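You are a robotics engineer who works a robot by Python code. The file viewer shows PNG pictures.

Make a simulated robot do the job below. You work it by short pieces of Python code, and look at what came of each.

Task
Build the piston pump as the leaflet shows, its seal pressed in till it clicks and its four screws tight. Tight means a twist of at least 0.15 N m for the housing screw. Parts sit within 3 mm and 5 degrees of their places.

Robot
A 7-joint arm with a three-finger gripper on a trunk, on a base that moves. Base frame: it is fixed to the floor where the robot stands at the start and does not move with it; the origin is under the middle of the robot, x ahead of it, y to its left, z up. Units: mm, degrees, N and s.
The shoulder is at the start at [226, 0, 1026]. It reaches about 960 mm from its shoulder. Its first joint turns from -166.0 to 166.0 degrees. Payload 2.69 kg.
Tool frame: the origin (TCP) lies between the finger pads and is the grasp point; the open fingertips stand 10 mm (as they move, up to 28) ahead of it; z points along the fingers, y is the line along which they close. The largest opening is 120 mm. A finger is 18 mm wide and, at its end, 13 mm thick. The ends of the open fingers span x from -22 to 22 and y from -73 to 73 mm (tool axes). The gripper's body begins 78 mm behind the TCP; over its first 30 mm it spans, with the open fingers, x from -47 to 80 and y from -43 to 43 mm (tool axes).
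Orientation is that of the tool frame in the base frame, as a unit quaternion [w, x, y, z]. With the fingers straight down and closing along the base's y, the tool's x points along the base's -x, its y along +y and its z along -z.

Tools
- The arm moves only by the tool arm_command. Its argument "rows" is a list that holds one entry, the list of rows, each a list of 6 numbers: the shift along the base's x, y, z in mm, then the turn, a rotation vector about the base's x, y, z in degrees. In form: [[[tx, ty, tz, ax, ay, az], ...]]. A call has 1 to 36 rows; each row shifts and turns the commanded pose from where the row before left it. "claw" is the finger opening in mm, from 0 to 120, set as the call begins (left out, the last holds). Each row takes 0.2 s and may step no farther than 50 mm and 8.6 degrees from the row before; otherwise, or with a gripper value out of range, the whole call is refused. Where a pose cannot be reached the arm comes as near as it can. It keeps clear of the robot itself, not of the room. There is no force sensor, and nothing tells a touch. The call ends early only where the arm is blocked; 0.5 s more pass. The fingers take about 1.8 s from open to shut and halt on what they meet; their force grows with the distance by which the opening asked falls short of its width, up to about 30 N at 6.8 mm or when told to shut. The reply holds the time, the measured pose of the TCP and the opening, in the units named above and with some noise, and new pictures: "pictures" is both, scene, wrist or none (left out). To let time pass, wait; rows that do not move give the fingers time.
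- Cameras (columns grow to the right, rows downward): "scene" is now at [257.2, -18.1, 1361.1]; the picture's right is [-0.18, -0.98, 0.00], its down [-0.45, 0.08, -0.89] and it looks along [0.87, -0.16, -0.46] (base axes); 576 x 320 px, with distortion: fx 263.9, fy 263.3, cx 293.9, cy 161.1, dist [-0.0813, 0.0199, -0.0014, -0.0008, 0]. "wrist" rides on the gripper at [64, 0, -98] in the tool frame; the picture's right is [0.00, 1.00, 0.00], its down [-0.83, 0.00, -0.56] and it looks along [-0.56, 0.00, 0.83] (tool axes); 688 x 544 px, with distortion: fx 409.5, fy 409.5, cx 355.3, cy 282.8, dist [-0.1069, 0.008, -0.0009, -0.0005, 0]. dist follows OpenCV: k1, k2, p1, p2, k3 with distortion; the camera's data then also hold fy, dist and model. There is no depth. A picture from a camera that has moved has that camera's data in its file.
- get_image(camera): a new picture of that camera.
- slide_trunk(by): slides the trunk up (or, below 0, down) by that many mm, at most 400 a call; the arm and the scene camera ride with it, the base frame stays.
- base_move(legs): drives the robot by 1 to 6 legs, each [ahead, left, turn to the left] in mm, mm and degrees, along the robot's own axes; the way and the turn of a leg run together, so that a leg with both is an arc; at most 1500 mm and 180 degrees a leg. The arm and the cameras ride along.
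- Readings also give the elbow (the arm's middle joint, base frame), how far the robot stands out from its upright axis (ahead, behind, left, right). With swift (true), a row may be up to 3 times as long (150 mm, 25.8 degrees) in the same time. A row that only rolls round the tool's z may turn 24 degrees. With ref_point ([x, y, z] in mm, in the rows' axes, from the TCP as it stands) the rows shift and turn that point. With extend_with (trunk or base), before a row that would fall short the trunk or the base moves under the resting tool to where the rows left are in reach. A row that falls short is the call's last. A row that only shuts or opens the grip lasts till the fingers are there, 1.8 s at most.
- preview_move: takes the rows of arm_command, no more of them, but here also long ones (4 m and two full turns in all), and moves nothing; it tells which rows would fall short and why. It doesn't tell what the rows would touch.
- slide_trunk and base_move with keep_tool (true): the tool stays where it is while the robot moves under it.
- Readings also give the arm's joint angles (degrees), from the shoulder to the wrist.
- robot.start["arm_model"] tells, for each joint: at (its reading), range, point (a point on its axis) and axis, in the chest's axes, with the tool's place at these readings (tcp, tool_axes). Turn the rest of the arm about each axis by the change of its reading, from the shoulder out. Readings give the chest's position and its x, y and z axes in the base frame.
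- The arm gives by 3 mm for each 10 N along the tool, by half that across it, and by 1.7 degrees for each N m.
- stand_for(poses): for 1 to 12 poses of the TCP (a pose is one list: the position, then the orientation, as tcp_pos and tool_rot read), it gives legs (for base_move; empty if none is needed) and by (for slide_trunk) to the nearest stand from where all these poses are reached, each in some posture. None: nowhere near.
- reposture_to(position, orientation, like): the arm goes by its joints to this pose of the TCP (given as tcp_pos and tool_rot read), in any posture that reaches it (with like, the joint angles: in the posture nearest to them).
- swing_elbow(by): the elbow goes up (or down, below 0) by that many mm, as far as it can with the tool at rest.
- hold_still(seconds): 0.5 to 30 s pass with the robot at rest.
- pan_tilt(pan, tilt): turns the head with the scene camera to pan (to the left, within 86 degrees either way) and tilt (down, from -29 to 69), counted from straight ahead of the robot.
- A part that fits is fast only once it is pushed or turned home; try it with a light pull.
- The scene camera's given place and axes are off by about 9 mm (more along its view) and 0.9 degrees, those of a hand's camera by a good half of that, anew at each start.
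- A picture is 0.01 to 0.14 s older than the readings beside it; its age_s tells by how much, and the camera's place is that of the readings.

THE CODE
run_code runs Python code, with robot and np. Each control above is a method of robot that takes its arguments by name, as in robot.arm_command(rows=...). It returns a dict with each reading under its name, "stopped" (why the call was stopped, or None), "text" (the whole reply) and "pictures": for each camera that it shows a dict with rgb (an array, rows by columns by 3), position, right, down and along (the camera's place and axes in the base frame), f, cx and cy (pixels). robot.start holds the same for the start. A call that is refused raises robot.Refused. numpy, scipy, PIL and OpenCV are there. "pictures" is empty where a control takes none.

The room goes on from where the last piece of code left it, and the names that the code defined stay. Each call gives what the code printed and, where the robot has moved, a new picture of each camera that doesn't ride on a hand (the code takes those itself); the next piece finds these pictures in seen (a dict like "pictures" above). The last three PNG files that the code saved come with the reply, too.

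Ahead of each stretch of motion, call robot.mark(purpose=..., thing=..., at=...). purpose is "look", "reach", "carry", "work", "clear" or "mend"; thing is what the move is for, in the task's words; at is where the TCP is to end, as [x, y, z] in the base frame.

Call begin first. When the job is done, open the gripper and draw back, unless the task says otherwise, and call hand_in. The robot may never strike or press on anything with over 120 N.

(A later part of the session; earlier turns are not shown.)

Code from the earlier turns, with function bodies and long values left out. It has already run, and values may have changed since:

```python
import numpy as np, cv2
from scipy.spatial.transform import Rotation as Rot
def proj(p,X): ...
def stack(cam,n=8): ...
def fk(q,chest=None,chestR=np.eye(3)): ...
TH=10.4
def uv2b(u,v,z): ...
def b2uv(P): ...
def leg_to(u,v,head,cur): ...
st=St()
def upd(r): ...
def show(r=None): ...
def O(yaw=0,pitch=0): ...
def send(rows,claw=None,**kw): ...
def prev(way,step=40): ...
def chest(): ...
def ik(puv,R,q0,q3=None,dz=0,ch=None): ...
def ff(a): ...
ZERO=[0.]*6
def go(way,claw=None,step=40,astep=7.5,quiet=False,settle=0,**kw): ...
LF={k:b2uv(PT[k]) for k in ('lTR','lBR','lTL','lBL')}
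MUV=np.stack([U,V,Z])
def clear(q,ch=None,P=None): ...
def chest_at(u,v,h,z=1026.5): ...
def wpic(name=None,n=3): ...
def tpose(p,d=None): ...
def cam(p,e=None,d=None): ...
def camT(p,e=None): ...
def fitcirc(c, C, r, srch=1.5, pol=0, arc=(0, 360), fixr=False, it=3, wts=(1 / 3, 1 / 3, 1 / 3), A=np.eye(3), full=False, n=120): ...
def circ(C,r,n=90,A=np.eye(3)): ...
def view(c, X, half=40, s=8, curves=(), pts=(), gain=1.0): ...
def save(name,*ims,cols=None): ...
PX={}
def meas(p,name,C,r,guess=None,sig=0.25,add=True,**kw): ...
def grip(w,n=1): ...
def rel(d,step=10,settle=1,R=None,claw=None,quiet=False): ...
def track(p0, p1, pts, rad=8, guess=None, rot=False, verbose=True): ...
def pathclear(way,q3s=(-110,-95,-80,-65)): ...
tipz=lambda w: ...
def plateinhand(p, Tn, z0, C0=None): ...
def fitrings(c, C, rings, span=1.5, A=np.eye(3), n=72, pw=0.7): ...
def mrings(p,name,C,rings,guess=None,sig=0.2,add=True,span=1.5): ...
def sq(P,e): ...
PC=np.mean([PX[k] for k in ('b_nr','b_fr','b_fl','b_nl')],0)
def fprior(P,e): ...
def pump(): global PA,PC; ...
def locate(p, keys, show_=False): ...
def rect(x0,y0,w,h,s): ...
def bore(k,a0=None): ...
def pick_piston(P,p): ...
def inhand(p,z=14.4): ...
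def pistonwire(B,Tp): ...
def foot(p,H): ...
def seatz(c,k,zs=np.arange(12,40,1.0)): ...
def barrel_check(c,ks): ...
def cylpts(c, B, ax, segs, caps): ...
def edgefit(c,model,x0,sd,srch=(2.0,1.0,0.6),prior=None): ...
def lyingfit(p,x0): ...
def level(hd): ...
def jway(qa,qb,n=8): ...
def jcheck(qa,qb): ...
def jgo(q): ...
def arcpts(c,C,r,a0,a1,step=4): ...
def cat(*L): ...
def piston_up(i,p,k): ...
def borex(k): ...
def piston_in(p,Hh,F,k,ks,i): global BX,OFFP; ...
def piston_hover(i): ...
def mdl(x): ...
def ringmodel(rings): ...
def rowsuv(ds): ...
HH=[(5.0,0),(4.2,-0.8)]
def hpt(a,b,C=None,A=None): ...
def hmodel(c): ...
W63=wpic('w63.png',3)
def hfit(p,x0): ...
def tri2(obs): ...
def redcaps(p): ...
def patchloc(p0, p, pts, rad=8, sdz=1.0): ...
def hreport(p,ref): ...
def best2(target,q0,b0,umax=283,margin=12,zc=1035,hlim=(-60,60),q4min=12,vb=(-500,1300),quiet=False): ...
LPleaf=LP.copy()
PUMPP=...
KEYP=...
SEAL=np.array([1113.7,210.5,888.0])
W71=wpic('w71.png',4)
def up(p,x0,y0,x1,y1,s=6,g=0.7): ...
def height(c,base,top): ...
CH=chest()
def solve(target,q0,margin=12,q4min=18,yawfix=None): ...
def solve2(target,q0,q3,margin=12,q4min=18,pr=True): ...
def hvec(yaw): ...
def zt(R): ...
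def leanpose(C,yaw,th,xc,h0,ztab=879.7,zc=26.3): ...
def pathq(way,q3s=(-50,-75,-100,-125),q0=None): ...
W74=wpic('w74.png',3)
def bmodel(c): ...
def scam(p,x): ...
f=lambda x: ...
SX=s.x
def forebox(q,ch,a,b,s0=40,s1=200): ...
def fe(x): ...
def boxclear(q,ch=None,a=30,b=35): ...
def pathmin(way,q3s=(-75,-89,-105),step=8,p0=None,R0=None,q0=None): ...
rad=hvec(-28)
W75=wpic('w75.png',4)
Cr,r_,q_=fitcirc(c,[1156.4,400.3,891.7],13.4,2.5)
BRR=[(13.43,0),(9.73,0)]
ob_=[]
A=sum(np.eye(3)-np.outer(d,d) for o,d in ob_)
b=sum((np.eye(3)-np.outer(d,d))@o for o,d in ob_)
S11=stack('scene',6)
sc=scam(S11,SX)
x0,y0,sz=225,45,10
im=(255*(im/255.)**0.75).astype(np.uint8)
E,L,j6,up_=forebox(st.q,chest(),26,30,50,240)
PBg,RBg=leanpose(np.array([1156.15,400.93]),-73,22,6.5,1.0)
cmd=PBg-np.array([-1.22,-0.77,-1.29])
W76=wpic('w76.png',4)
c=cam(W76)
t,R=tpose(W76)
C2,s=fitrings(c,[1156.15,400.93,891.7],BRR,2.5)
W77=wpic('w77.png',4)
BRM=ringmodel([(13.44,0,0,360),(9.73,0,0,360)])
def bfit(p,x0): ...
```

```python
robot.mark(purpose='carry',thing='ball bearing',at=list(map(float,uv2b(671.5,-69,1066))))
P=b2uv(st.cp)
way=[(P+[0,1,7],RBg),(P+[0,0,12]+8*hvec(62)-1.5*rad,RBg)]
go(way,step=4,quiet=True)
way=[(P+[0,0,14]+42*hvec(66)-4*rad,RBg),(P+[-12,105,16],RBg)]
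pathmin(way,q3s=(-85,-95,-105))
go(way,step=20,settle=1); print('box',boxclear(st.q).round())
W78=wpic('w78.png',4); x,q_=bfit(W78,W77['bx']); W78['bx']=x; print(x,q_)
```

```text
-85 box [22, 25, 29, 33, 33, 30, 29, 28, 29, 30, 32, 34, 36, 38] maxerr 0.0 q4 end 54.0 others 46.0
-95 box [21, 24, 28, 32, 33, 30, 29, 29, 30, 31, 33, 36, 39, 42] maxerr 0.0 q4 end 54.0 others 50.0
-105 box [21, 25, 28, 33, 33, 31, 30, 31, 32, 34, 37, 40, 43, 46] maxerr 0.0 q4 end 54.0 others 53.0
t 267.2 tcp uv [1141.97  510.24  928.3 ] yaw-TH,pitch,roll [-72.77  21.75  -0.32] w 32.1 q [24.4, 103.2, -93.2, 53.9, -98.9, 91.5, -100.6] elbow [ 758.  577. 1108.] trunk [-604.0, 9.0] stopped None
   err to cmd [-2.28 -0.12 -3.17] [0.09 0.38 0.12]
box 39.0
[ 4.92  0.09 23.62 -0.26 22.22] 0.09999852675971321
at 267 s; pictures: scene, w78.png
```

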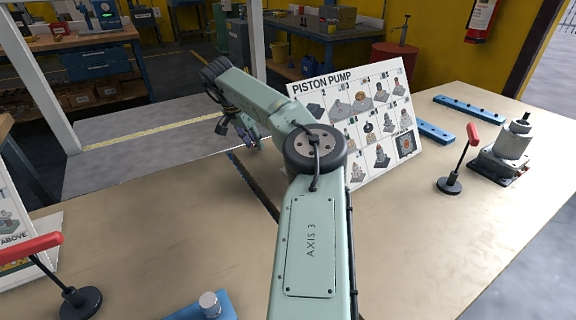

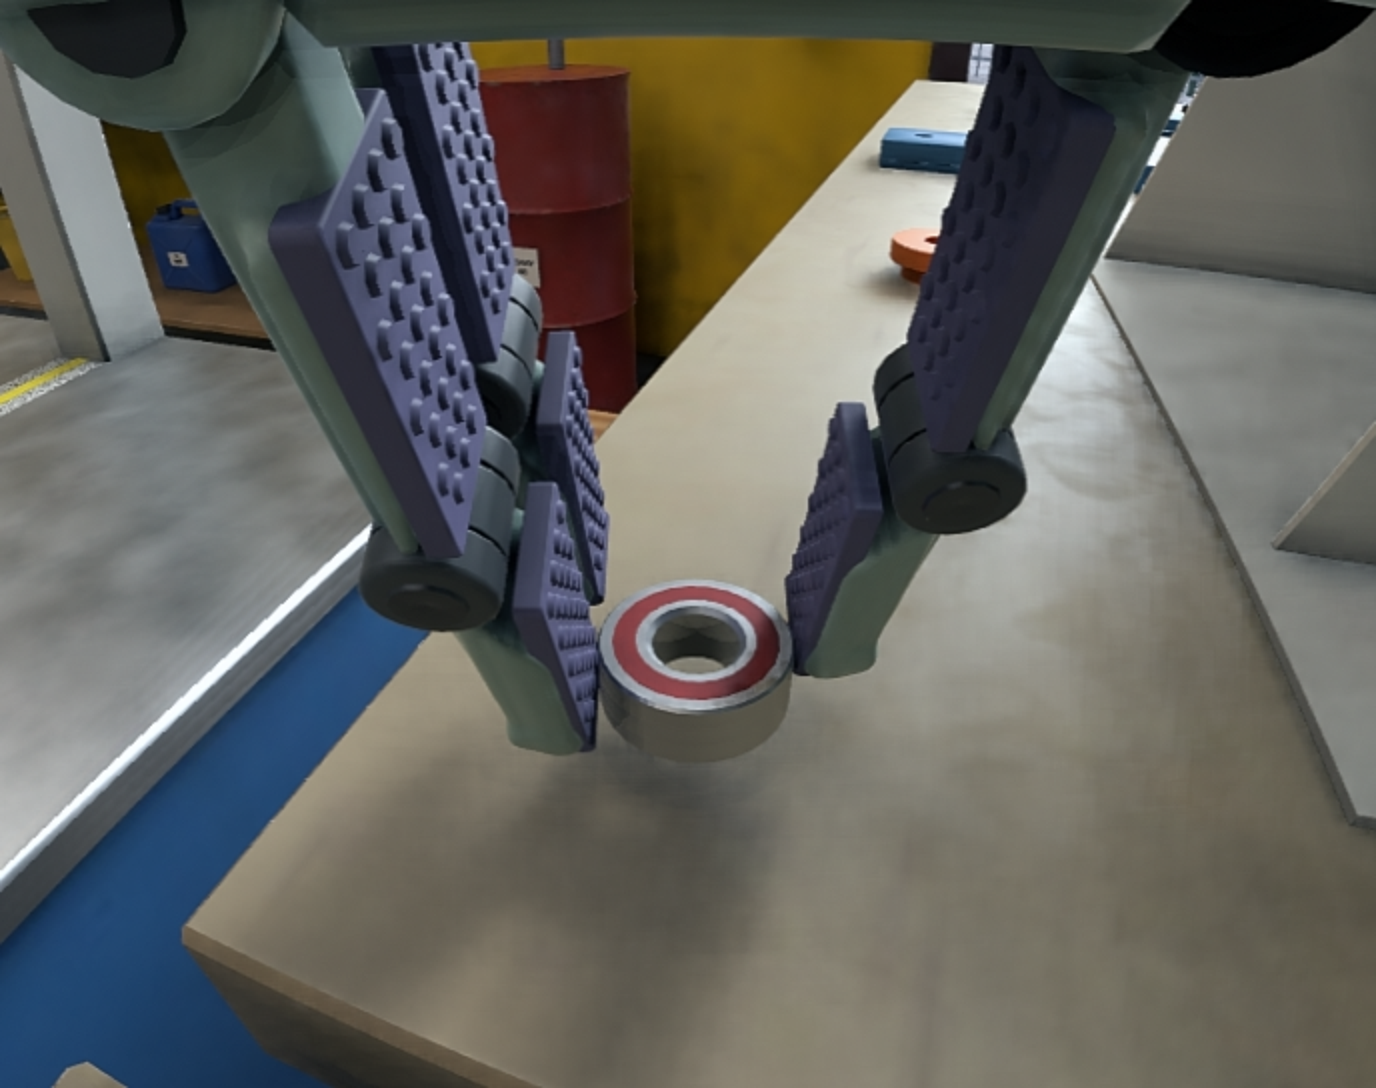

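```python
bx=W78['bx']; RB_=Rot.from_rotvec(np.radians([bx[3],bx[4],0])); BB=bx[:3]+RB_.apply([0,0,12]); print('bottom in tool',BB)
def tcp_for(Pw,R,Xt): return np.array(Pw)-MUV@R.apply(Xt)
LP=np.vstack([LPleaf,KEYP])
for stand in ((283,-175,0),(283,-215,8)):
    ch=chest_at(*stand,1026); print(stand)
    for yaw in (-90,-60,-30,0,30,60,90,120,150,180):
        R=O(yaw,22.2); o=[]
        for zb in (1075,1032):
            P=tcp_for([PC[0],PC[1],zb],R,BB); q,e,el=ik(P,R,[30,115,-50,125,-45,100,-70-yaw],None,ch=ch); o.append(f'{q.round()} e {e:.1f}')
        print(yaw,*o)
```

```text
bottom in tool [ 9.45  0.14 34.73]
(283, -175, 0)
-90 [ 40. 124. -46. 126. -31. 115.  17.] e 17.6 [ 35. 122. -51. 130. -33. 115.  21.] e 0.0
-60 [ 40. 124. -39. 131. -36. 115. -10.] e 17.1 [ 36. 124. -44. 135. -38. 114.  -6.] e 0.0
-30 [ 41. 124. -32. 134. -40. 115. -38.] e 0.9 [ 39. 121. -36. 140. -42. 112. -33.] e 0.0
0 [ 41. 117. -24. 137. -43. 114. -64.] e 0.0 [ 42. 114. -27. 144. -45. 110. -62.] e 0.0
30 [ 44. 108. -20. 139. -43. 110. -96.] e 0.0 [ 45. 105. -22. 146. -46. 107. -94.] e 0.0
60 [  46.  101.  -20.  138.  -42.  106. -129.] e 0.0 [  48.   96.  -22.  145.  -44.  103. -129.] e 0.0
90 [  47.   96.  -24.  134.  -38.  104. -161.] e 0.0 [  49.   91.  -27.  141.  -41.  102. -162.] e 0.0
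120 [  28.   87.  -21.  131.  -36.  115. -172.] e 10.7 [  29.   81.  -23.  137.  -39.  115. -172.] e 11.2
150 [  12.   82.  -16.  131.  -29.  115. -172.] e 70.7 [  13.   78.  -19.  137.  -31.  115. -172.] e 73.4
180 [  -9.   77.   -8.  130.  -16.  115. -172.] e 116.0 [  -8.   74.  -10.  137.  -18.  115. -172.] e 121.7
(283, -215, 8)
-90 [ 45. 124. -47. 125. -31. 115.  18.] e 17.8 [ 41. 122. -52. 129. -34. 115.  22.] e 0.0
-60 [ 46. 124. -40. 130. -37. 115.  -9.] e 17.8 [ 41. 123. -46. 134. -39. 115.  -4.] e 0.0
-30 [ 47. 124. -33. 133. -41. 115. -37.] e 2.2 [ 43. 120. -37. 139. -43. 113. -31.] e 0.0
0 [ 45. 116. -26. 137. -44. 115. -62.] e 0.0 [ 46. 114. -29. 143. -46. 111. -60.] e 0.0
30 [ 48. 108. -21. 138. -45. 111. -93.] e 0.0 [ 49. 105. -23. 145. -47. 108. -92.] e 0.0
60 [  50.  100.  -20.  137.  -43.  108. -126.] e 0.0 [  52.   96.  -23.  144.  -46.  105. -126.] e 0.0
90 [  51.   96.  -24.  134.  -40.  105. -159.] e 0.0 [  53.   91.  -27.  141.  -42.  103. -160.] e 0.0
120 [  35.   87.  -22.  130.  -37.  115. -172.] e 9.5 [  35.   81.  -24.  136.  -40.  115. -172.] e 9.9
150 [  19.   82.  -17.  131.  -30.  115. -172.] e 71.3 [  20.   78.  -20.  137.  -32.  115. -172.] e 73.8
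180 [  -1.   77.   -9.  130.  -18.  115. -172.] e 119.0 [   1.   74.  -12.  136.  -20.  115. -172.] e 124.7
at 267 s; pictures: none, as the robot has not moved
```

```python
ims=[]
c=cam(W74); S0_=c.on(ff((914,352)),897.0); print('seal',S0_)
for p in (W74,W76,W78):
    c=cam(p); C=np.array([S0_[0],S0_[1],0])
    ims.append(view(c,S0_-[0,0,8],(36,28),9,[circ(C+[0,0,897],22,50),circ(C+[0,0,888],22,50),circ(C+[0,0,879.7],16,50)],gain=1.3))
save('a.png',*ims)
LP=np.vstack([LPleaf,PUMPP,KEYP]); CH0=CH
for stand in ((283,-225,0),(283,-256,0),(283,-280,0)):
    CH=chest_at(*stand,1026); print(stand)
    for q3 in (-60,-85): solve2(SEAL,[0,100,q3,40,-90,95,0],q3,margin=8)
    for yaw in (-20,10,40,70):
        R=O(yaw,22.2); o=[]
        for zb in (1072,1032):
            P=tcp_for([PC[0],PC[1],zb],R,BB); q,e,el=ik(P,R,[30,115,-50,125,-45,100,-70-yaw],-40,ch=CH); o.append(f'{q.round()} e {e:.1f}')
        print('   ',yaw,*o)
CH=CH0
```

```text
seal [1114.07  212.8   897.  ]
(283, -225, 0)
True err 0.0 lean 18.4 dir 88.0 q [ -15.   90.  -60.   36. -103.   93.    0.] clr [ 27.  80.  62.   8.  57.  54. 118.] elbow [ 849. -104. 1043.] wrist [1111.  129. 1134.]
True err 0.0 lean 19.2 dir 91.0 q [-13.  98. -85.  34. -77.  85.   0.] clr [ 42.  93.  75.   8.  62.  56. 120.] elbow [ 848. -112. 1076.] wrist [1116.  125. 1133.]
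    -20 [ 28. 124. -38. 131. -45. 115. -39.] e 0.6 [ 30. 124. -41. 137. -47. 109. -39.] e 0.2
    10 [ 27. 116. -31. 135. -49. 115. -65.] e 2.5 [ 27. 113. -34. 141. -51. 111. -63.] e 1.8
    40 [  44.  114.  -27.  137.  -47.  100. -107.] e 3.4 [  44.  111.  -29.  143.  -49.   97. -104.] e 2.9
    70 [  63.  115.  -29.  136.  -37.   85. -154.] e 2.8 [  63.  112.  -32.  142.  -40.   81. -152.] e 2.2
(283, -256, 0)
True err 0.0 lean 20.6 dir 84.0 q [ -19.   91.  -60.   31. -103.   89.    0.] clr [ 43.  75.  72.   8.  51.  50. 114.] elbow [ 840. -112. 1048.] wrist [1105.  120. 1131.]
True err 0.0 lean 21.2 dir 87.0 q [-17.  97. -85.  30. -77.  83.   0.] clr [ 57.  86.  83.   8.  54.  51. 116.] elbow [ 839. -118. 1075.] wrist [1108.  117. 1130.]
    -20 [ 21. 124. -42. 128. -48. 115. -37.] e 3.5 [ 22. 124. -46. 134. -49. 110. -36.] e 1.7
    10 [ 22. 118. -35. 133. -52. 113. -64.] e 1.2 [ 23. 116. -38. 139. -54. 110. -62.] e 0.4
    40 [  36.  116.  -31.  135.  -50.  100. -102.] e 2.3 [  36.  113.  -34.  141.  -53.   97. -100.] e 1.7
    70 [  53.  116.  -32.  135.  -41.   85. -147.] e 2.0 [  53.  114.  -35.  141.  -45.   81. -145.] e 1.3
(283, -280, 0)
True err 0.0 lean 22.6 dir 81.0 q [ -21.   91.  -60.   28. -104.   86.    0.] clr [ 54.  71.  80.   8.  45.  45. 110.] elbow [ 832. -120. 1052.] wrist [1099.  112. 1127.]
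True err 0.0 lean 23.0 dir 83.0 q [-20.  97. -85.  27. -78.  80.   0.] clr [ 68.  81.  91.   8.  47.  47. 111.] elbow [ 832. -126. 1074.] wrist [1101.  110. 1127.]
    -20 [ 16. 124. -46. 126. -50. 115. -35.] e 5.9 [ 12. 120. -49. 131. -53. 115. -30.] e 2.6
    10 [ 20. 121. -39. 131. -54. 111. -64.] e 0.3 [ 13. 112. -42. 137. -58. 115. -56.] e 0.4
    40 [  31.  117.  -34.  134.  -53.  100. -100.] e 1.5 [ 31. 115. -37. 140. -56.  96. -97.] e 0.8
    70 [  47.  118.  -34.  133.  -44.   85. -143.] e 1.4 [  47.  115.  -38.  139.  -48.   81. -140.] e 0.6
at 267 s; pictures: a.png
```

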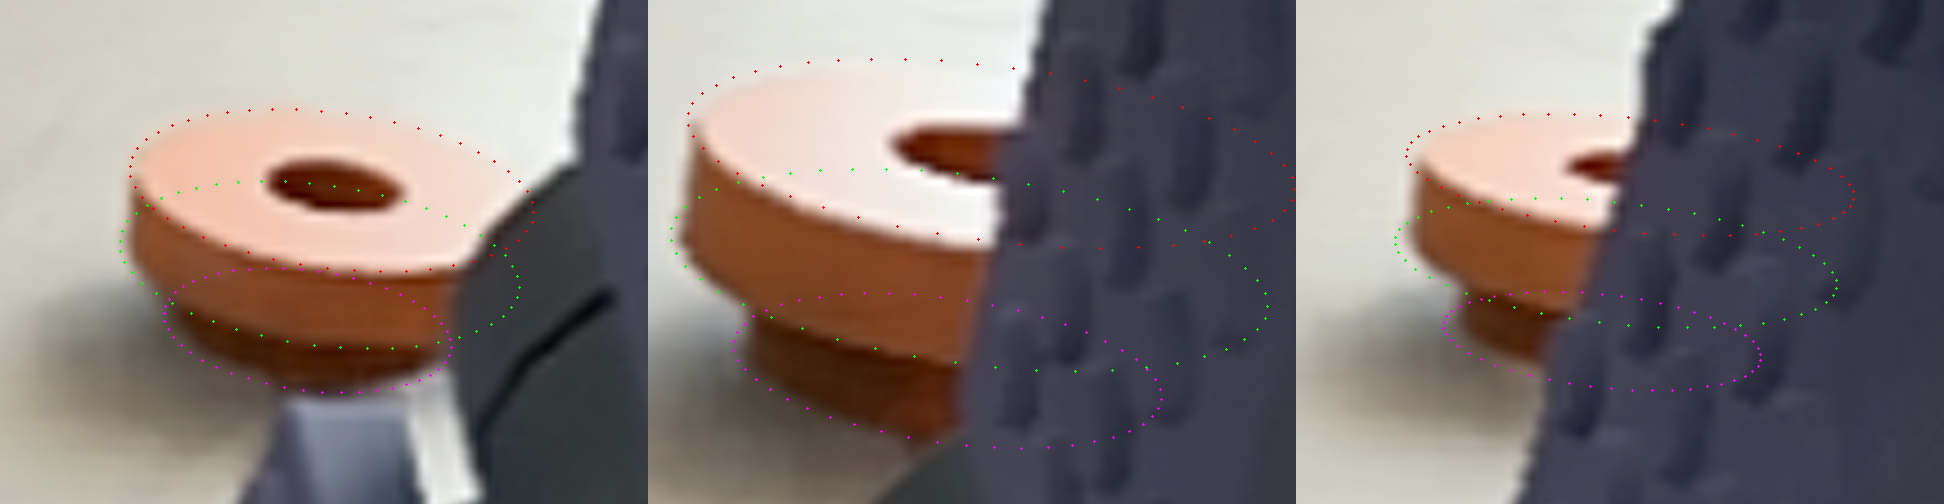

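```python
way=[((1118,565,985),O(-66,22)),((1000,700,1085),O(-42,22)),((815,805,1135),O(-6,22))]
pathmin(way,q3s=(-60,-90),step=25); prev(way)
q,e,el=ik(*way[-1],st.q,-50); print(q.round(),e,el)
for u,v,h in ((281,890,-21.7),(226,840,-11),(172,790,0),(172,600,0),(172,400,0),(172,260,0),(200,130,0),(226,0,0),(255,-130,0),(280,-256,0)):
    ch=chest_at(u,v,h,1026); print((u,v),clear(q,ch).round(),b2uv(fk(q,*ch)[0]).round())
```

```text
-60 box [46, 51, 58, 64, 70, 77, 85, 94, 103, 113, 123, 133, 143, 153, 163, 172, 182, 194, 207, 221, 237, 254, 273, 294, 304, 312, 320, 328, 336, 343, 351, 358, 365, 372] maxerr 3.9 q4 end 123.0 others 45.0
-90 box [48, 58, 70, 82, 94, 107, 121, 135, 151, 167, 178, 189, 200, 211, 221, 231, 238, 246, 253, 261, 268, 276, 284, 292, 299, 307, 315, 322, 330, 337, 345, 352, 359, 365] maxerr 10.3 q4 end 122.0 others 70.0
14 every row is in reach
[  63.  124.  -42.  123.  -54.   92. -117.] 1.770045145031554 [ 537.53  525.66 1251.07]
(281, 890) [370. 335. 355. 376. 409. 335. 374.] [ 816.  806. 1132.]
(226, 840) [368. 335. 355. 389. 462. 396. 428.] [ 768.  857. 1132.]
(172, 790) [379. 349. 369. 413. 527. 467. 491.] [ 700.  910. 1132.]
(172, 600) [232. 212. 232. 324. 418. 335. 369.] [ 700.  720. 1132.]
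(172, 400) [153. 155. 175. 221. 368. 267. 295.] [ 700.  520. 1132.]
(172, 260) [167. 170. 190. 216. 284. 186. 182.] [ 700.  380. 1132.]
(200, 130) [133. 146. 166. 209. 242. 119. 110.] [ 728.  250. 1132.]
(226, 0) [115. 194. 201. 206. 243. 114. 114.] [ 754.  120. 1132.]
(255, -130) [116. 287. 262. 232. 241. 133. 106.] [ 783.  -10. 1132.]
(280, -256) [159. 393. 354. 263. 255. 152. 133.] [ 808. -136. 1132.]
at 267 s; pictures: scene
```

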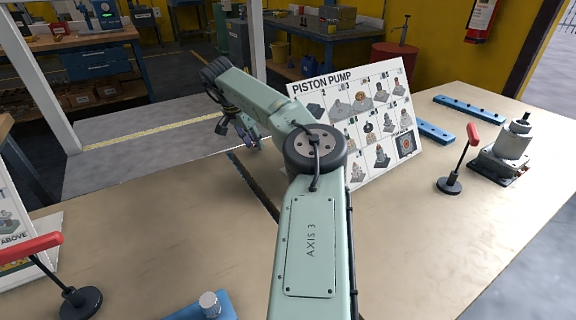

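```python
go(way,step=26,astep=5,settle=0); print('box',boxclear(st.q).round())
W79=wpic(None,3); x,q_=bfit(W79,W78['bx']); W79['bx']=x; print(x,q_)
save('a.png',view(camT(W79),[6,0,26],(110,90),4))
for u,v,h in ((226,840,-11),(172,790,0),(172,600,0),(172,400,0),(172,260,0),(200,130,0),(226,0,0),(255,-130,0),(280,-256,0)):
    ch=chest_at(u,v,h,1026); print((u,v),clear(st.q,ch).round(),b2uv(fk(st.q,*ch)[0]).round())
```

```text
t 271.7 tcp uv [ 814.53  805.7  1133.6 ] yaw-TH,pitch,roll [-6.   21.93  0.2 ] w 32.1 q [49.7, 112.8, -39.5, 123.6, -61.8, 106.5, -108.0] elbow [ 611.  509. 1191.] trunk [-604.0, 9.0] stopped None
   err to cmd [-0.47  0.7  -1.4 ] [0.18 0.08 0.07]
box 310.0
[ 4.82  0.08 23.82 -0.23 22.2 ] 0.1324331329832788
(226, 840) [305. 270. 290. 323. 462. 396. 428.] [ 766.  855. 1134.]
(172, 790) [316. 276. 296. 354. 526. 467. 491.] [ 699.  908. 1134.]
(172, 600) [183. 154. 174. 293. 419. 336. 370.] [ 699.  718. 1134.]
(172, 400) [ 70.  69.  89. 171. 367. 269. 294.] [ 699.  518. 1134.]
(172, 260) [113.  98. 118. 163. 284. 185. 181.] [ 699.  378. 1134.]
(200, 130) [ 54.  66.  86. 164. 243. 119. 111.] [ 727.  248. 1134.]
(226, 0) [ 72. 135. 148. 163. 245. 115. 115.] [ 753.  118. 1134.]
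(255, -130) [106. 245. 229. 214. 241. 132. 106.] [ 782.  -12. 1134.]
(280, -256) [159. 357. 330. 263. 256. 153. 134.] [ 807. -138. 1134.]
at 272 s; pictures: scene, a.png
```

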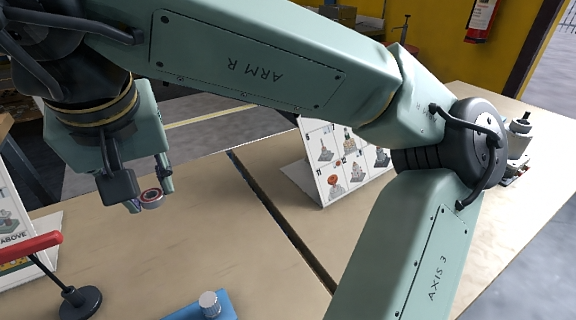

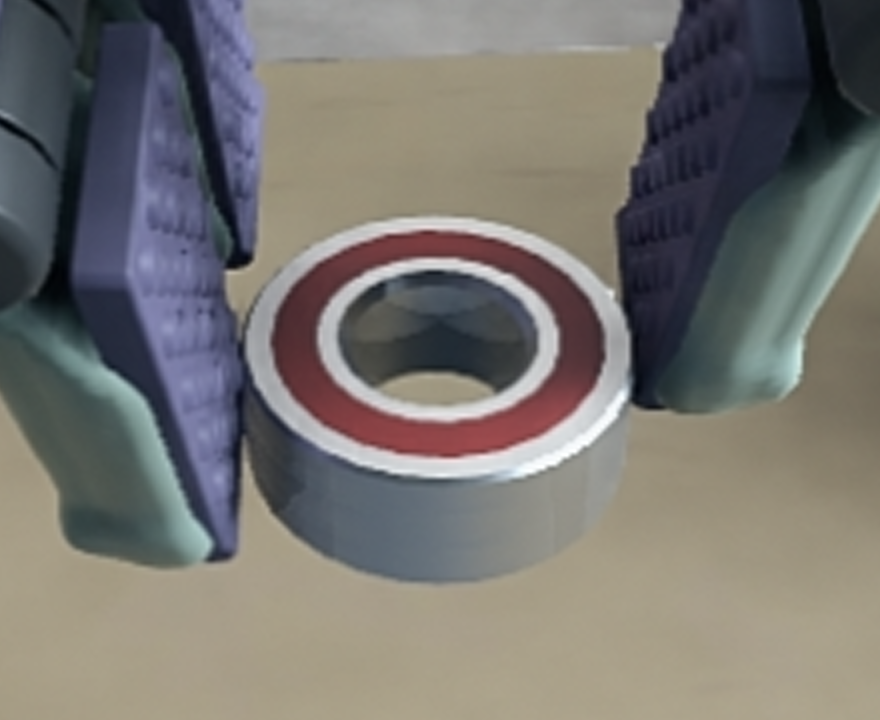

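```python
r=robot.pan_tilt(pan=22,tilt=42); upd(r)
cur=st.r['robot x, y, heading']
l1=leg_to(170,795,TH,cur); c1=list(uv2b(170,795,0)[:2])+[TH]
l2=leg_to(172,270,TH,c1); c2=list(uv2b(172,270,0)[:2])+[TH]
l3=leg_to(274,-256,TH,c2); print(l1,l2,l3)
r=robot.base_move(legs=[l1,l2,l3]); upd(r); st.cp=st.p.copy(); st.cR=st.R
cur=st.r['robot x, y, heading']; print(cur,b2uv([cur[0],cur[1],0]),cur[2]-TH,r['stopped']); show()
S12=stack('scene',5)
W80=wpic('w80.png',3); x,q_=bfit(W80,W79['bx']); W80['bx']=x; print(x,q_)
```

```text
[-91.958577661755, -115.0804504064662, 21.700000000000003] [2.0000000000000195, -525.0, 0.0] [101.99999999999997, -526.0, 0.0]
[309.3, -198.4, 10.2] [ 268.4  -250.98    0.  ] -0.20000000000000107 None
t 282.9 tcp uv [ 796.72 -138.3  1133.9 ] yaw-TH,pitch,roll [15.55 21.82 -0.3 ] w 32.1 q [49.6, 113.0, -39.7, 123.7, -61.9, 106.7, -108.0] elbow [ 715. -483. 1190.] trunk [-603.0, 10.0] stopped None
[ 4.89  0.1  23.66 -0.15 22.28] 0.11021032503959807
at 283 s; pictures: scene, w80.png
```

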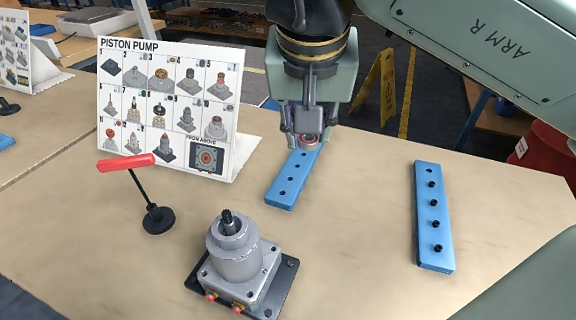

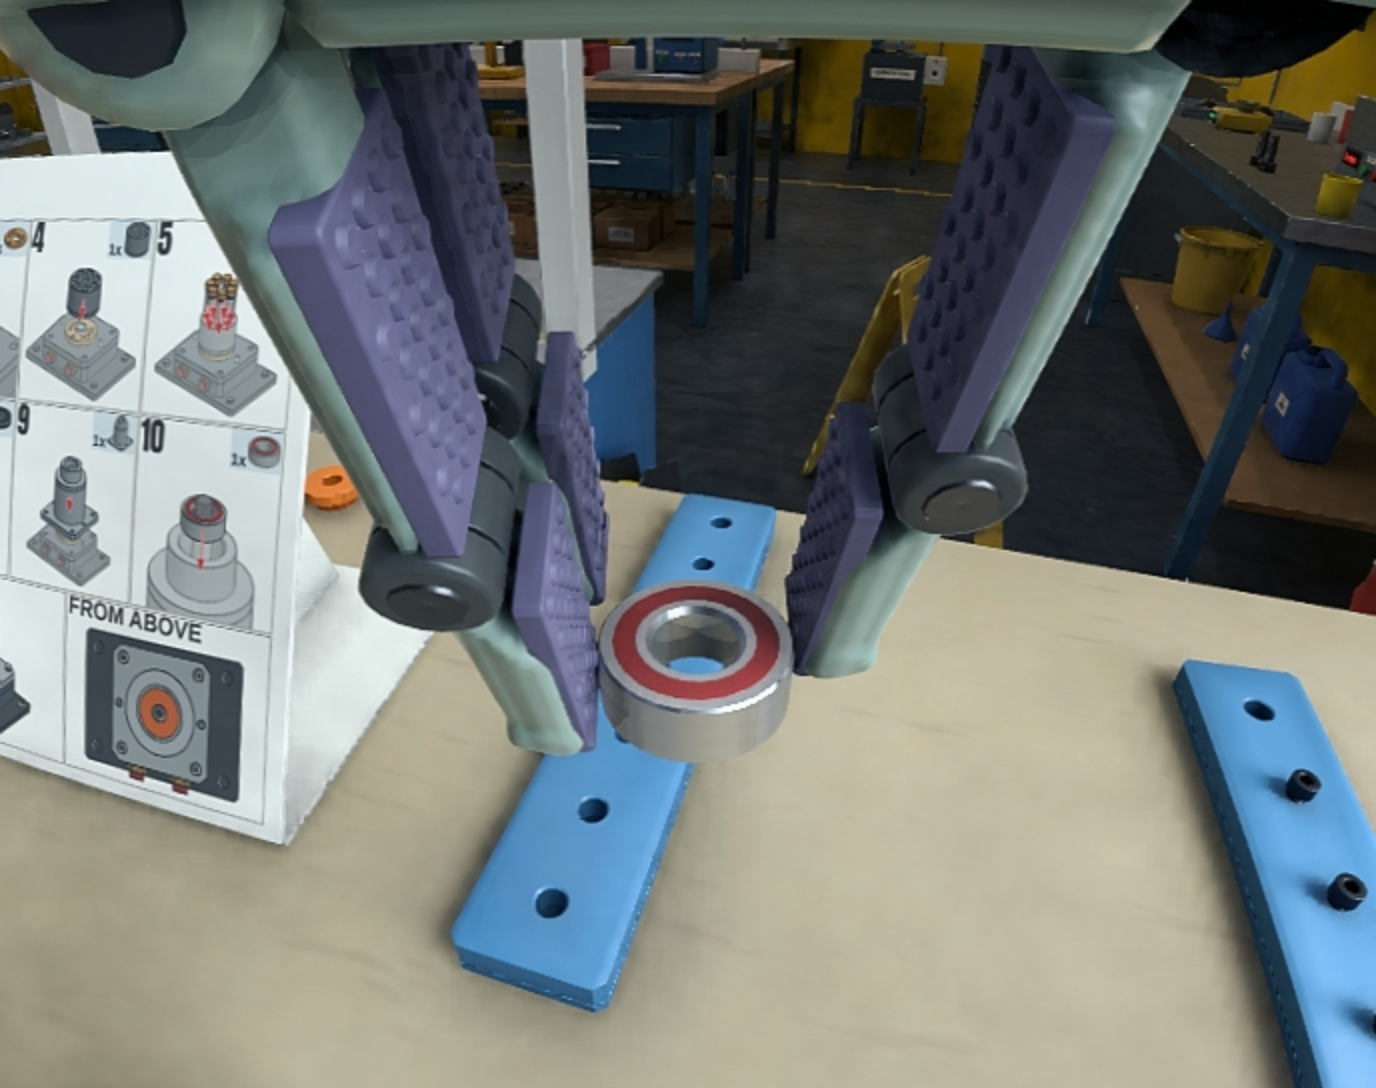

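```python
c=cam(W80)
for k,px in (('p1',(551,903)),('p2',(593,810)),('p7',(721,522))): print(k,c.on(ff(px),896.5).round(1),PX[k].round(1))
for k,px in (('sc4',(1304,781)),('sc3',(1350,886))): print(k,c.on(ff(px),904.5).round(1),PX[k].round(1))
print('seal',c.on(ff((334,482)),897))
RBp=O(22,22.25); Ph=tcp_for([PC[0],PC[1],1076],RBp,BB)
way=[(Ph+[25,-12,22],RBp),(Ph+[0,0,10],RBp),(Ph,RBp)]
prev(way+[(Ph-[0,0,46],RBp)])
```

```text
p1 [860.6 -67.1 896.5] [858.7 -67.  939.1]
p2 [907.  -67.9 896.5] [904.5 -67.7 938.1]
p7 [1139.4  -71.2  896.5] [1135.2  -70.7  938.3]
sc4 [ 997.3 -381.8  904.5] [ 994.4 -379.9  904.3]
sc3 [ 941.6 -385.7  904.5] [ 939.5 -382.2  904.5]
seal [1111.57  207.29  897.  ]
7 every row is in reach
at 283 s; pictures: scene
```

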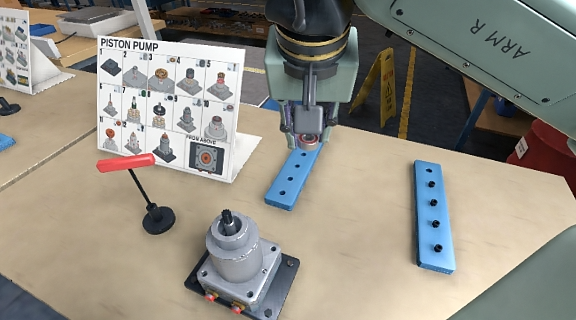

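```python
go(way,step=26,astep=5,settle=2)
W81=wpic('w81.png',4); x,q_=bfit(W81,W80['bx']); W81['bx']=x; print(x,q_)
c=cam(W81); t,R=tpose(W81); print('tool',t,'tool-cmd',t-b2uv(st.cp))
ZN=1031.7
save('a.png',view(c,[PC[0],PC[1],1050],(100,120),4,[circ([PC[0],PC[1],ZN],25),circ([PC[0],PC[1],ZN],17.4),circ([PC[0],PC[1],1061],6,30),circ([PC[0],PC[1],1007.8],38),circ([PC[0],PC[1],1039],7,30)],gain=1.3))
```

```text
t 284.9 tcp uv [ 665.63  -69.81 1111.  ] yaw-TH,pitch,roll [22.05 22.2  -0.09] w 32.1 q [39.7, 122.5, -32.5, 133.2, -49.7, 99.8, -89.0] elbow [ 726. -426. 1244.] trunk [-603.0, 10.0] stopped None
   err to cmd [-1.81  0.72 -0.72] [-0.1  -0.    0.02]
[ 4.86  0.1  23.68 -0.1  22.28] 0.10497767213475057
tool [ 666.44  -70.59 1111.36] tool-cmd [-1.   -0.06 -0.37]
at 285 s; pictures: scene, w81.png, a.png
```

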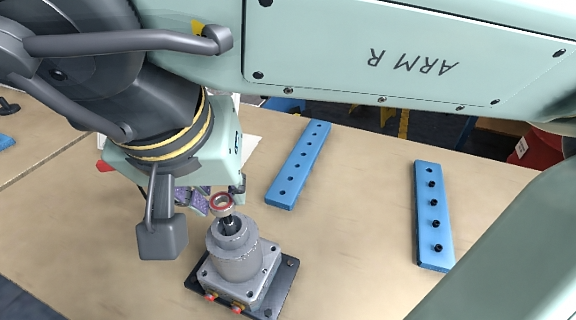

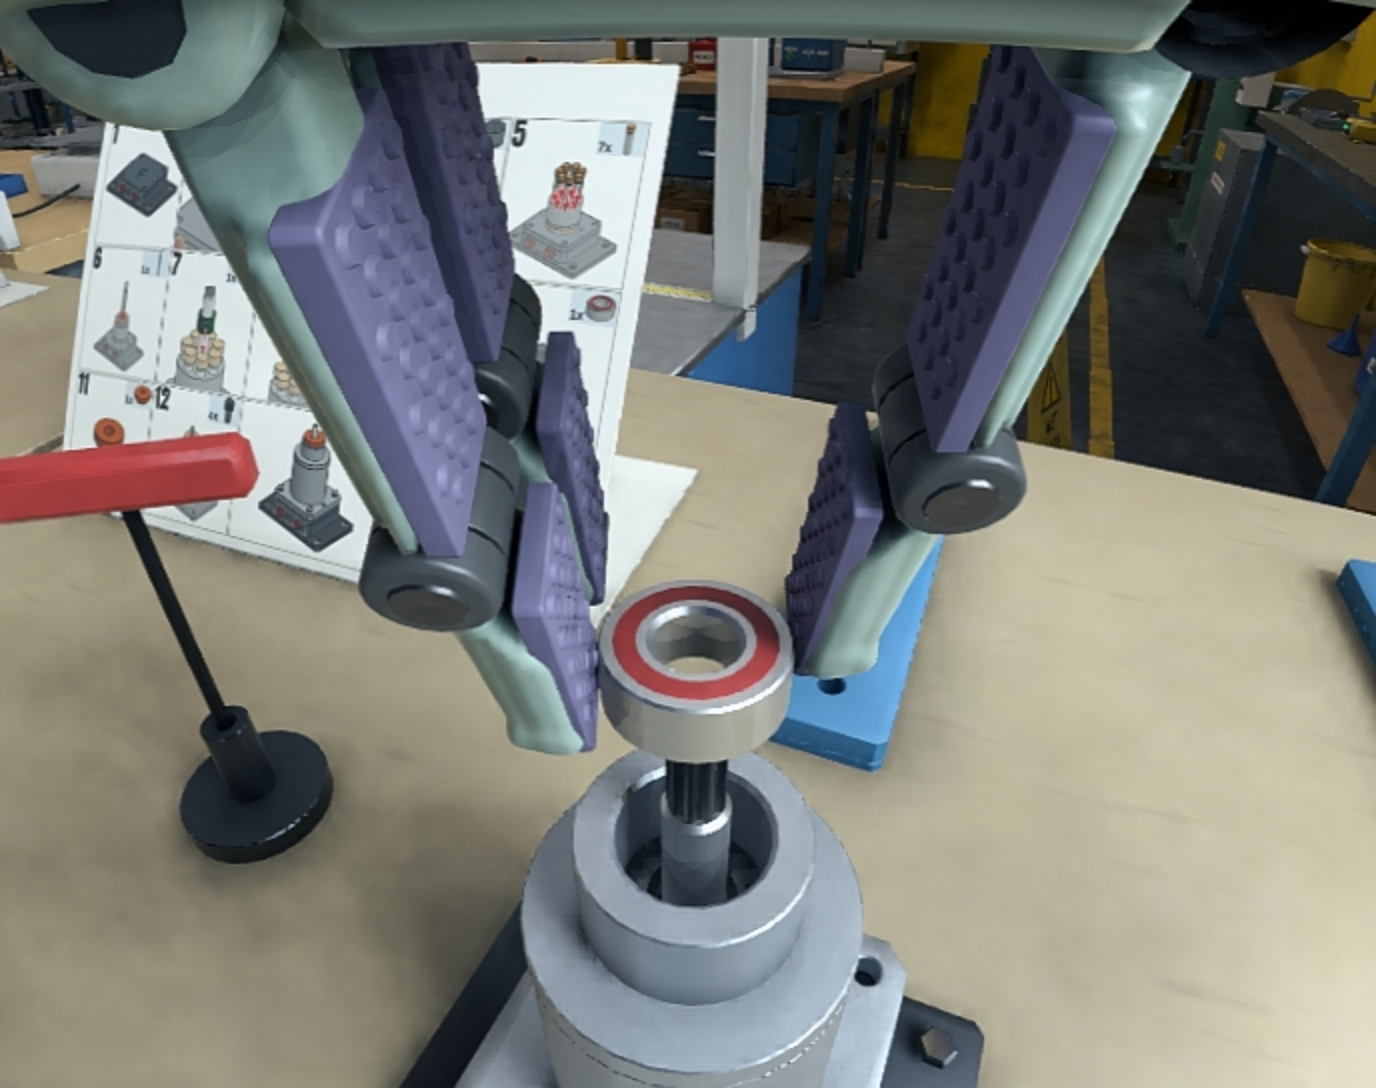

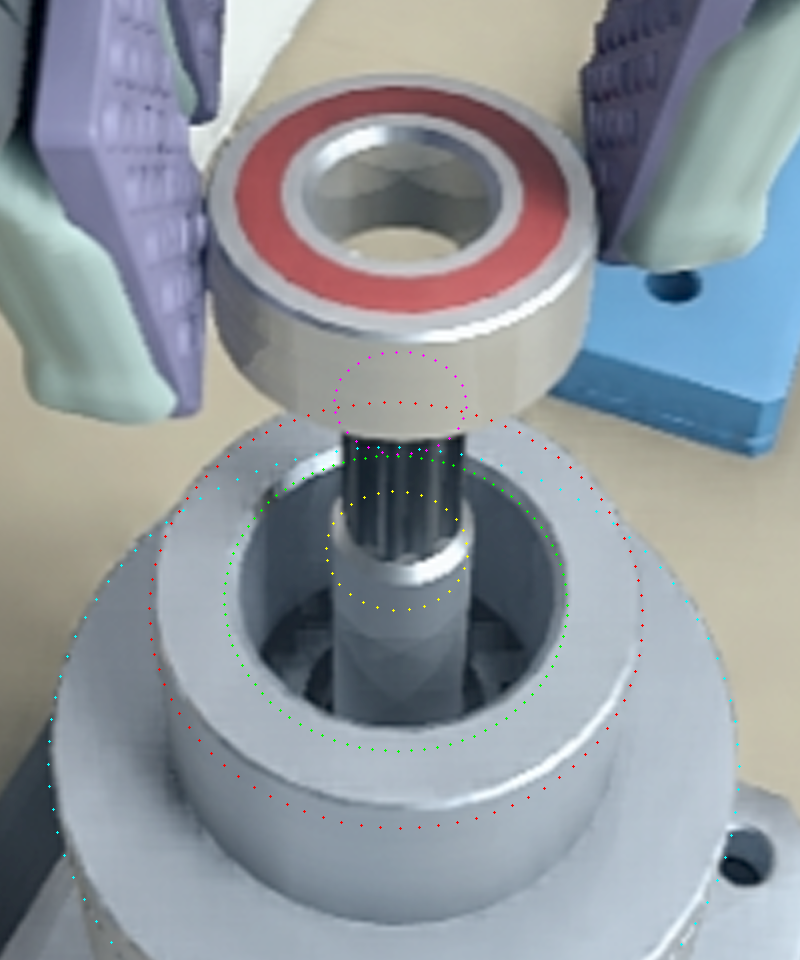

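```python
def hedges(c,C,extra=()):
    a0=np.degrees(np.arctan2(c.t[1]-C[1],c.t[0]-C[0]))
    L=[(25.0,110.0,a0+75,a0+135),(25.0,110.0,a0-135,a0-75),(17.4,110.6,a0-60,a0+60),(25,86.8,a0-60,a0+60),(38,86.2,a0+70,a0+125),(38,86.2,a0-125,a0-70)]+list(extra)
    def m(x):
        P=[];N=[]
        for k,(r,z,a,b) in enumerate(L):
            th=np.radians(np.arange(a,b,3.0)); e=np.c_[np.cos(th),np.sin(th),np.zeros(len(th))]; P.append(e*(r+HD[k%len(HD)])+C+[0,0,z]+x[:3]); N.append(e)
        return np.concatenate(P),np.concatenate(N)
    return m
HD=np.zeros(6)
ims=[]
for p,x0 in ((W71,[0,0,0]),(W63,None),(W81,[2.2,0.6,0])):
    c=cam(p); C=PC if x0 is not None else np.array([1020.7,-205.4,879.7]); x0=x0 or [0,0,0]
    m=hedges(c,C); x,q_=edgefit(c,m,x0,[3,3,3],srch=(1.5,0.8,0.5,0.4)); print(x,q_)
    ims.append(view(c,C+[0,0,100],(105,105),3,[m(x)[0]],gain=1.3))
save('a.png',*ims)
c=cam(W81); C2,s=fitrings(c,PX['b_fr']+[2,0.6,10],HH,3); print('fr hole',C2-PX['b_fr'])
```

```text
[0.21 0.15 0.64] 0.22197741548592068
[ 0.47  0.26 -0.12] 0.15170896082505644
[1.73 0.46 0.79] 0.2200445029098766
fr hole [ 1.09 -0.57 10.  ]
at 285 s; pictures: a.png
```

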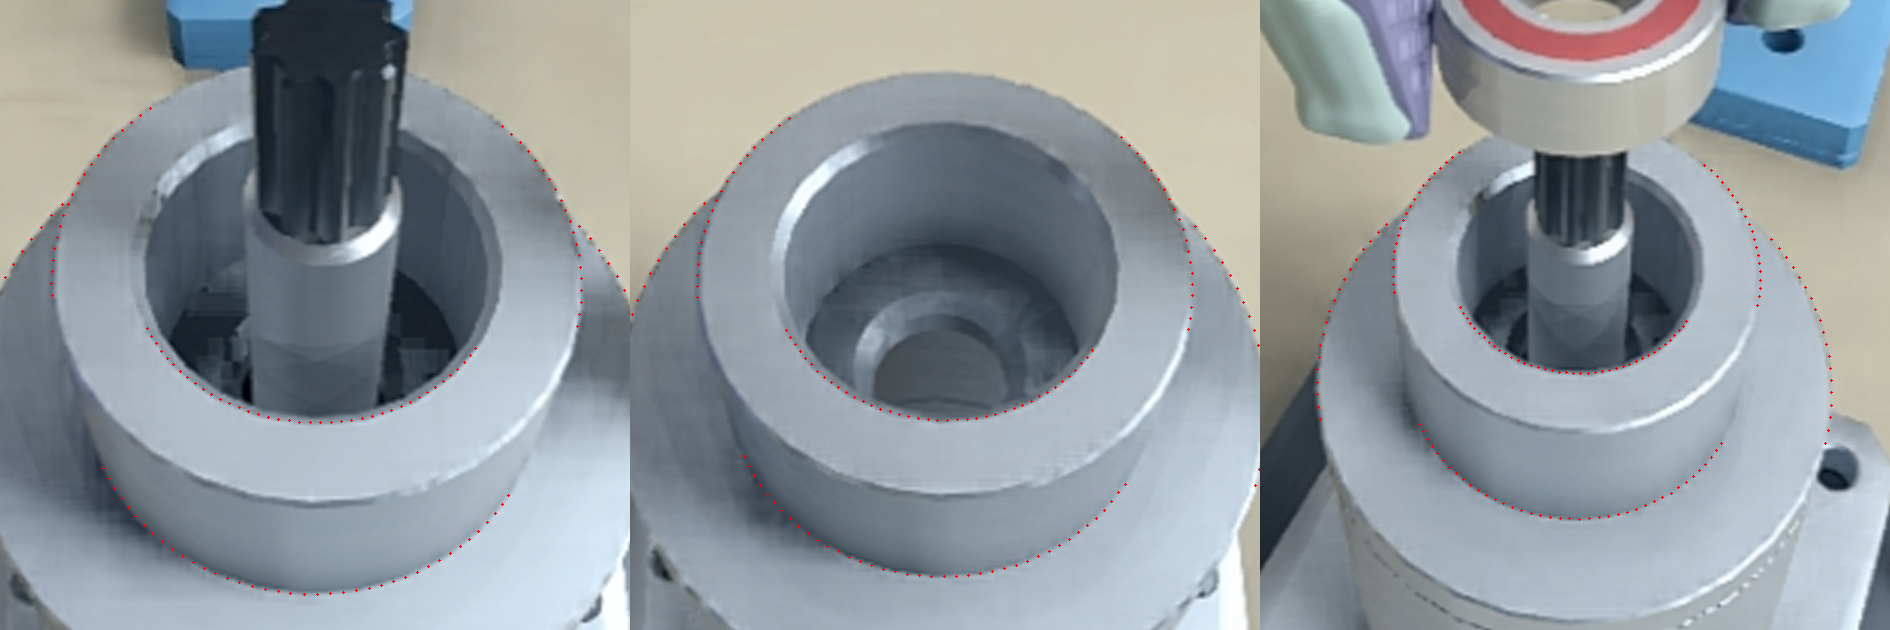

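```python
def ringrep(p,xprev,g):
    x,q_=bfit(p,xprev); p['bx']=x; t,R=tpose(p); c=cam(p)
    Rr=Rot.from_rotvec(np.radians([x[3],x[4],0])); B=t+R@(x[:3]+Rr.apply([0,0,12])); ax=R@Rr.apply([0,0,-1])
    xs,q2=edgefit(c,hedges(c,PC),g,[3,3,3],srch=(1.2,0.7,0.5,0.4))
    print('in hand',x,'pump',xs,round(q2,2),'ring bottom - axis',B-PC-xs-[0,0,110.6],'tilt',np.degrees(ax[:2]),'tool-cmd',t-b2uv(p['cp'])); return B-PC-xs-[0,0,110.6],xs
d_,xs=ringrep(W81,W81['bx'],[1.7,0.45,0.8])
P=b2uv(st.cp); cr=np.r_[-d_[:2]+[0.1,-0.25],0]; print(cr)
go([(P+cr+[0,0,-7],RBp),(P+cr+[0,0,-12],RBp)],step=5,settle=2)
W82=wpic('w82.png',4); d_,xs=ringrep(W82,W81['bx'],xs)
c=cam(W82); save('a.png',view(c,PC+xs+[0,0,135],(80,100),5,[circ(PC+xs+[0,0,140],6,30),circ(PC+xs+[0,0,118],7,30),circ(PC+xs+[0,0,110.6],17.4)],gain=1.3))
```

```text
in hand [ 4.86  0.1  23.68 -0.1  22.28] pump [1.7  0.44 0.85] 0.22 ring bottom - axis [-2.67 -0.51 43.13] tilt [ 0.11 -0.05] tool-cmd [-1.   -0.06 -0.37]
[2.77 0.26 0.  ]
t 286.2 tcp uv [ 669.6   -69.82 1098.3 ] yaw-TH,pitch,roll [22.05 22.2  -0.09] w 32.1 q [39.8, 121.7, -33.8, 135.0, -50.9, 98.5, -88.7] elbow [ 733. -429. 1240.] trunk [-603.0, 10.0] stopped None
   err to cmd [-0.61  0.45 -1.42] [-0.1  -0.    0.02]
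in hand [ 4.86  0.1  23.67 -0.07 22.3 ] pump [1.8  0.15 0.6 ] 0.21 ring bottom - axis [ 0.74  0.03 30.89] tilt [0.11 0.  ] tool-cmd [-0.26 -0.05 -0.87]
at 286 s; pictures: scene, w82.png, a.png
```

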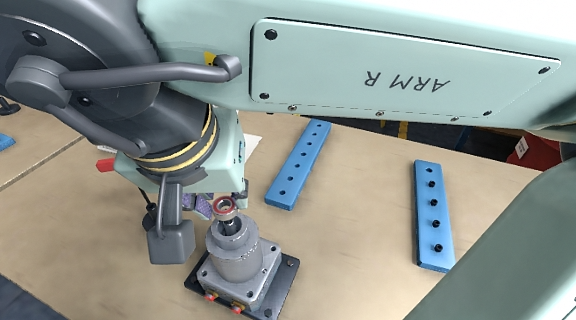

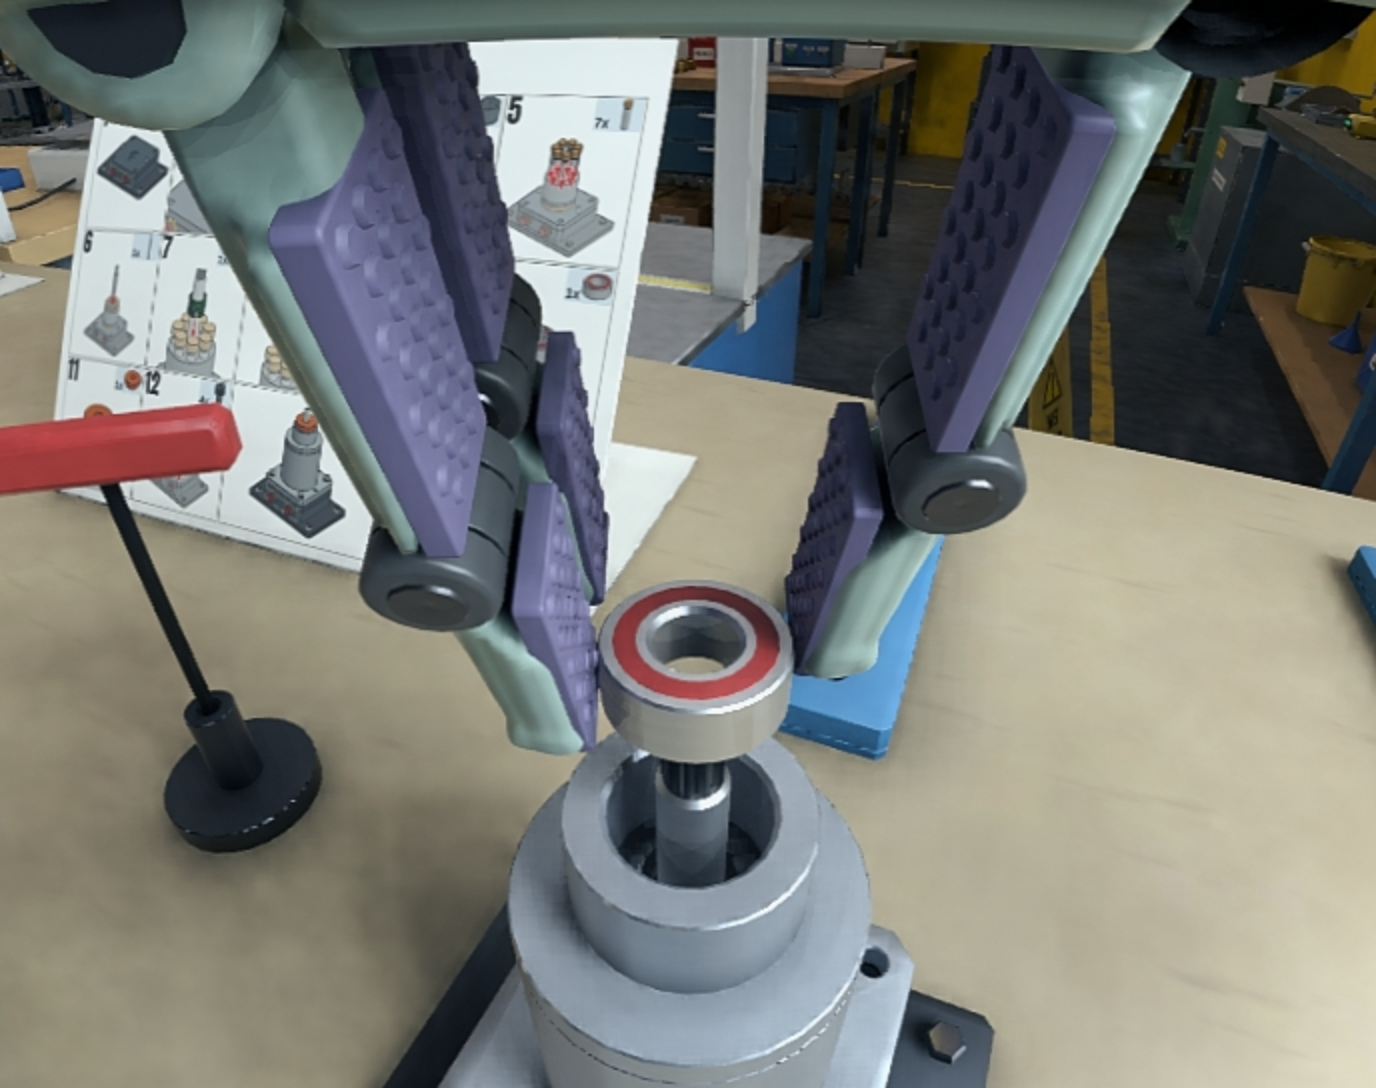

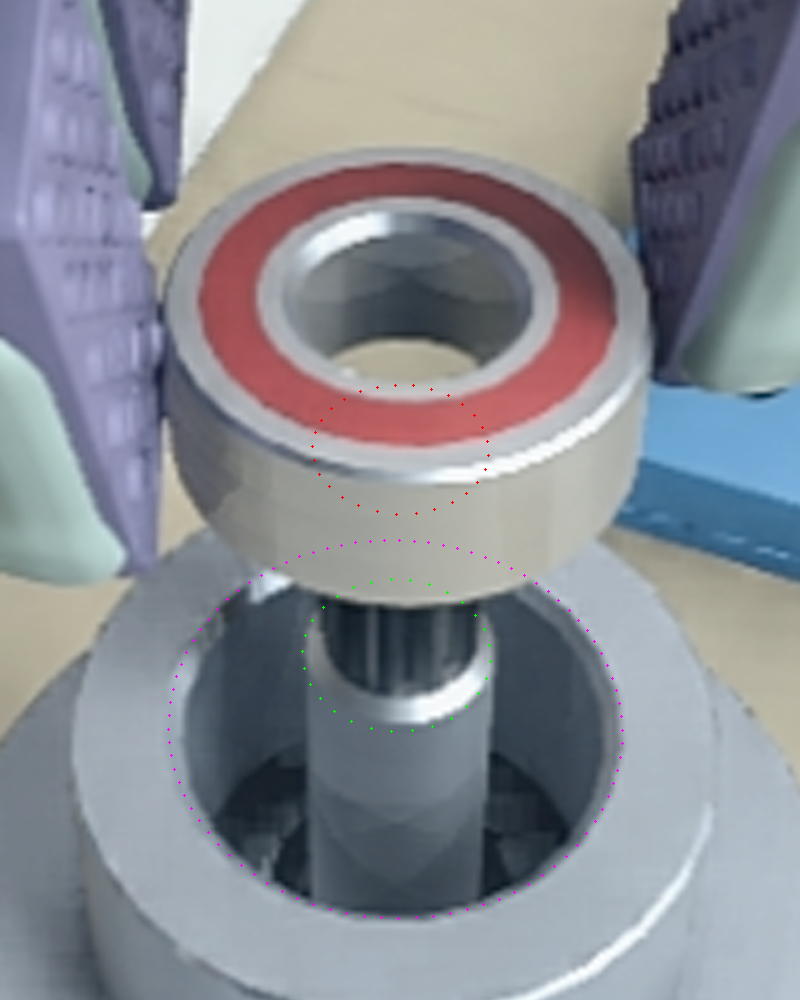

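```python
P=b2uv(st.cp)
go([(P+[-0.3,-0.2,-17],RBp)],step=4.5,settle=2)
W83=wpic('w83.png',4); d_,xs=ringrep(W83,W82['bx'],xs)
c=cam(W83); save('a.png',view(c,PC+xs+[0,0,125],(80,100),5,[circ(PC+xs+[0,0,140],6,30),circ(PC+xs+[0,0,110.6],17.4)],gain=1.3))
```

```text
t 287.7 tcp uv [ 669.96  -70.6  1081.4 ] yaw-TH,pitch,roll [22.05 22.2  -0.09] w 32.1 q [36.5, 118.7, -35.3, 137.8, -53.0, 99.7, -85.2] elbow [ 747. -420. 1222.] trunk [-603.0, 10.0] stopped None
   err to cmd [ 0.05 -0.13 -1.32] [-0.1  -0.    0.02]
in hand [ 4.91  0.1  23.6  -0.08 22.41] pump [1.88 0.52 0.99] 0.2 ring bottom - axis [ 0.07 -1.04 14.07] tilt [0.22 0.06] tool-cmd [-0.47 -0.5  -0.34]
at 288 s; pictures: scene, w83.png, a.png
```

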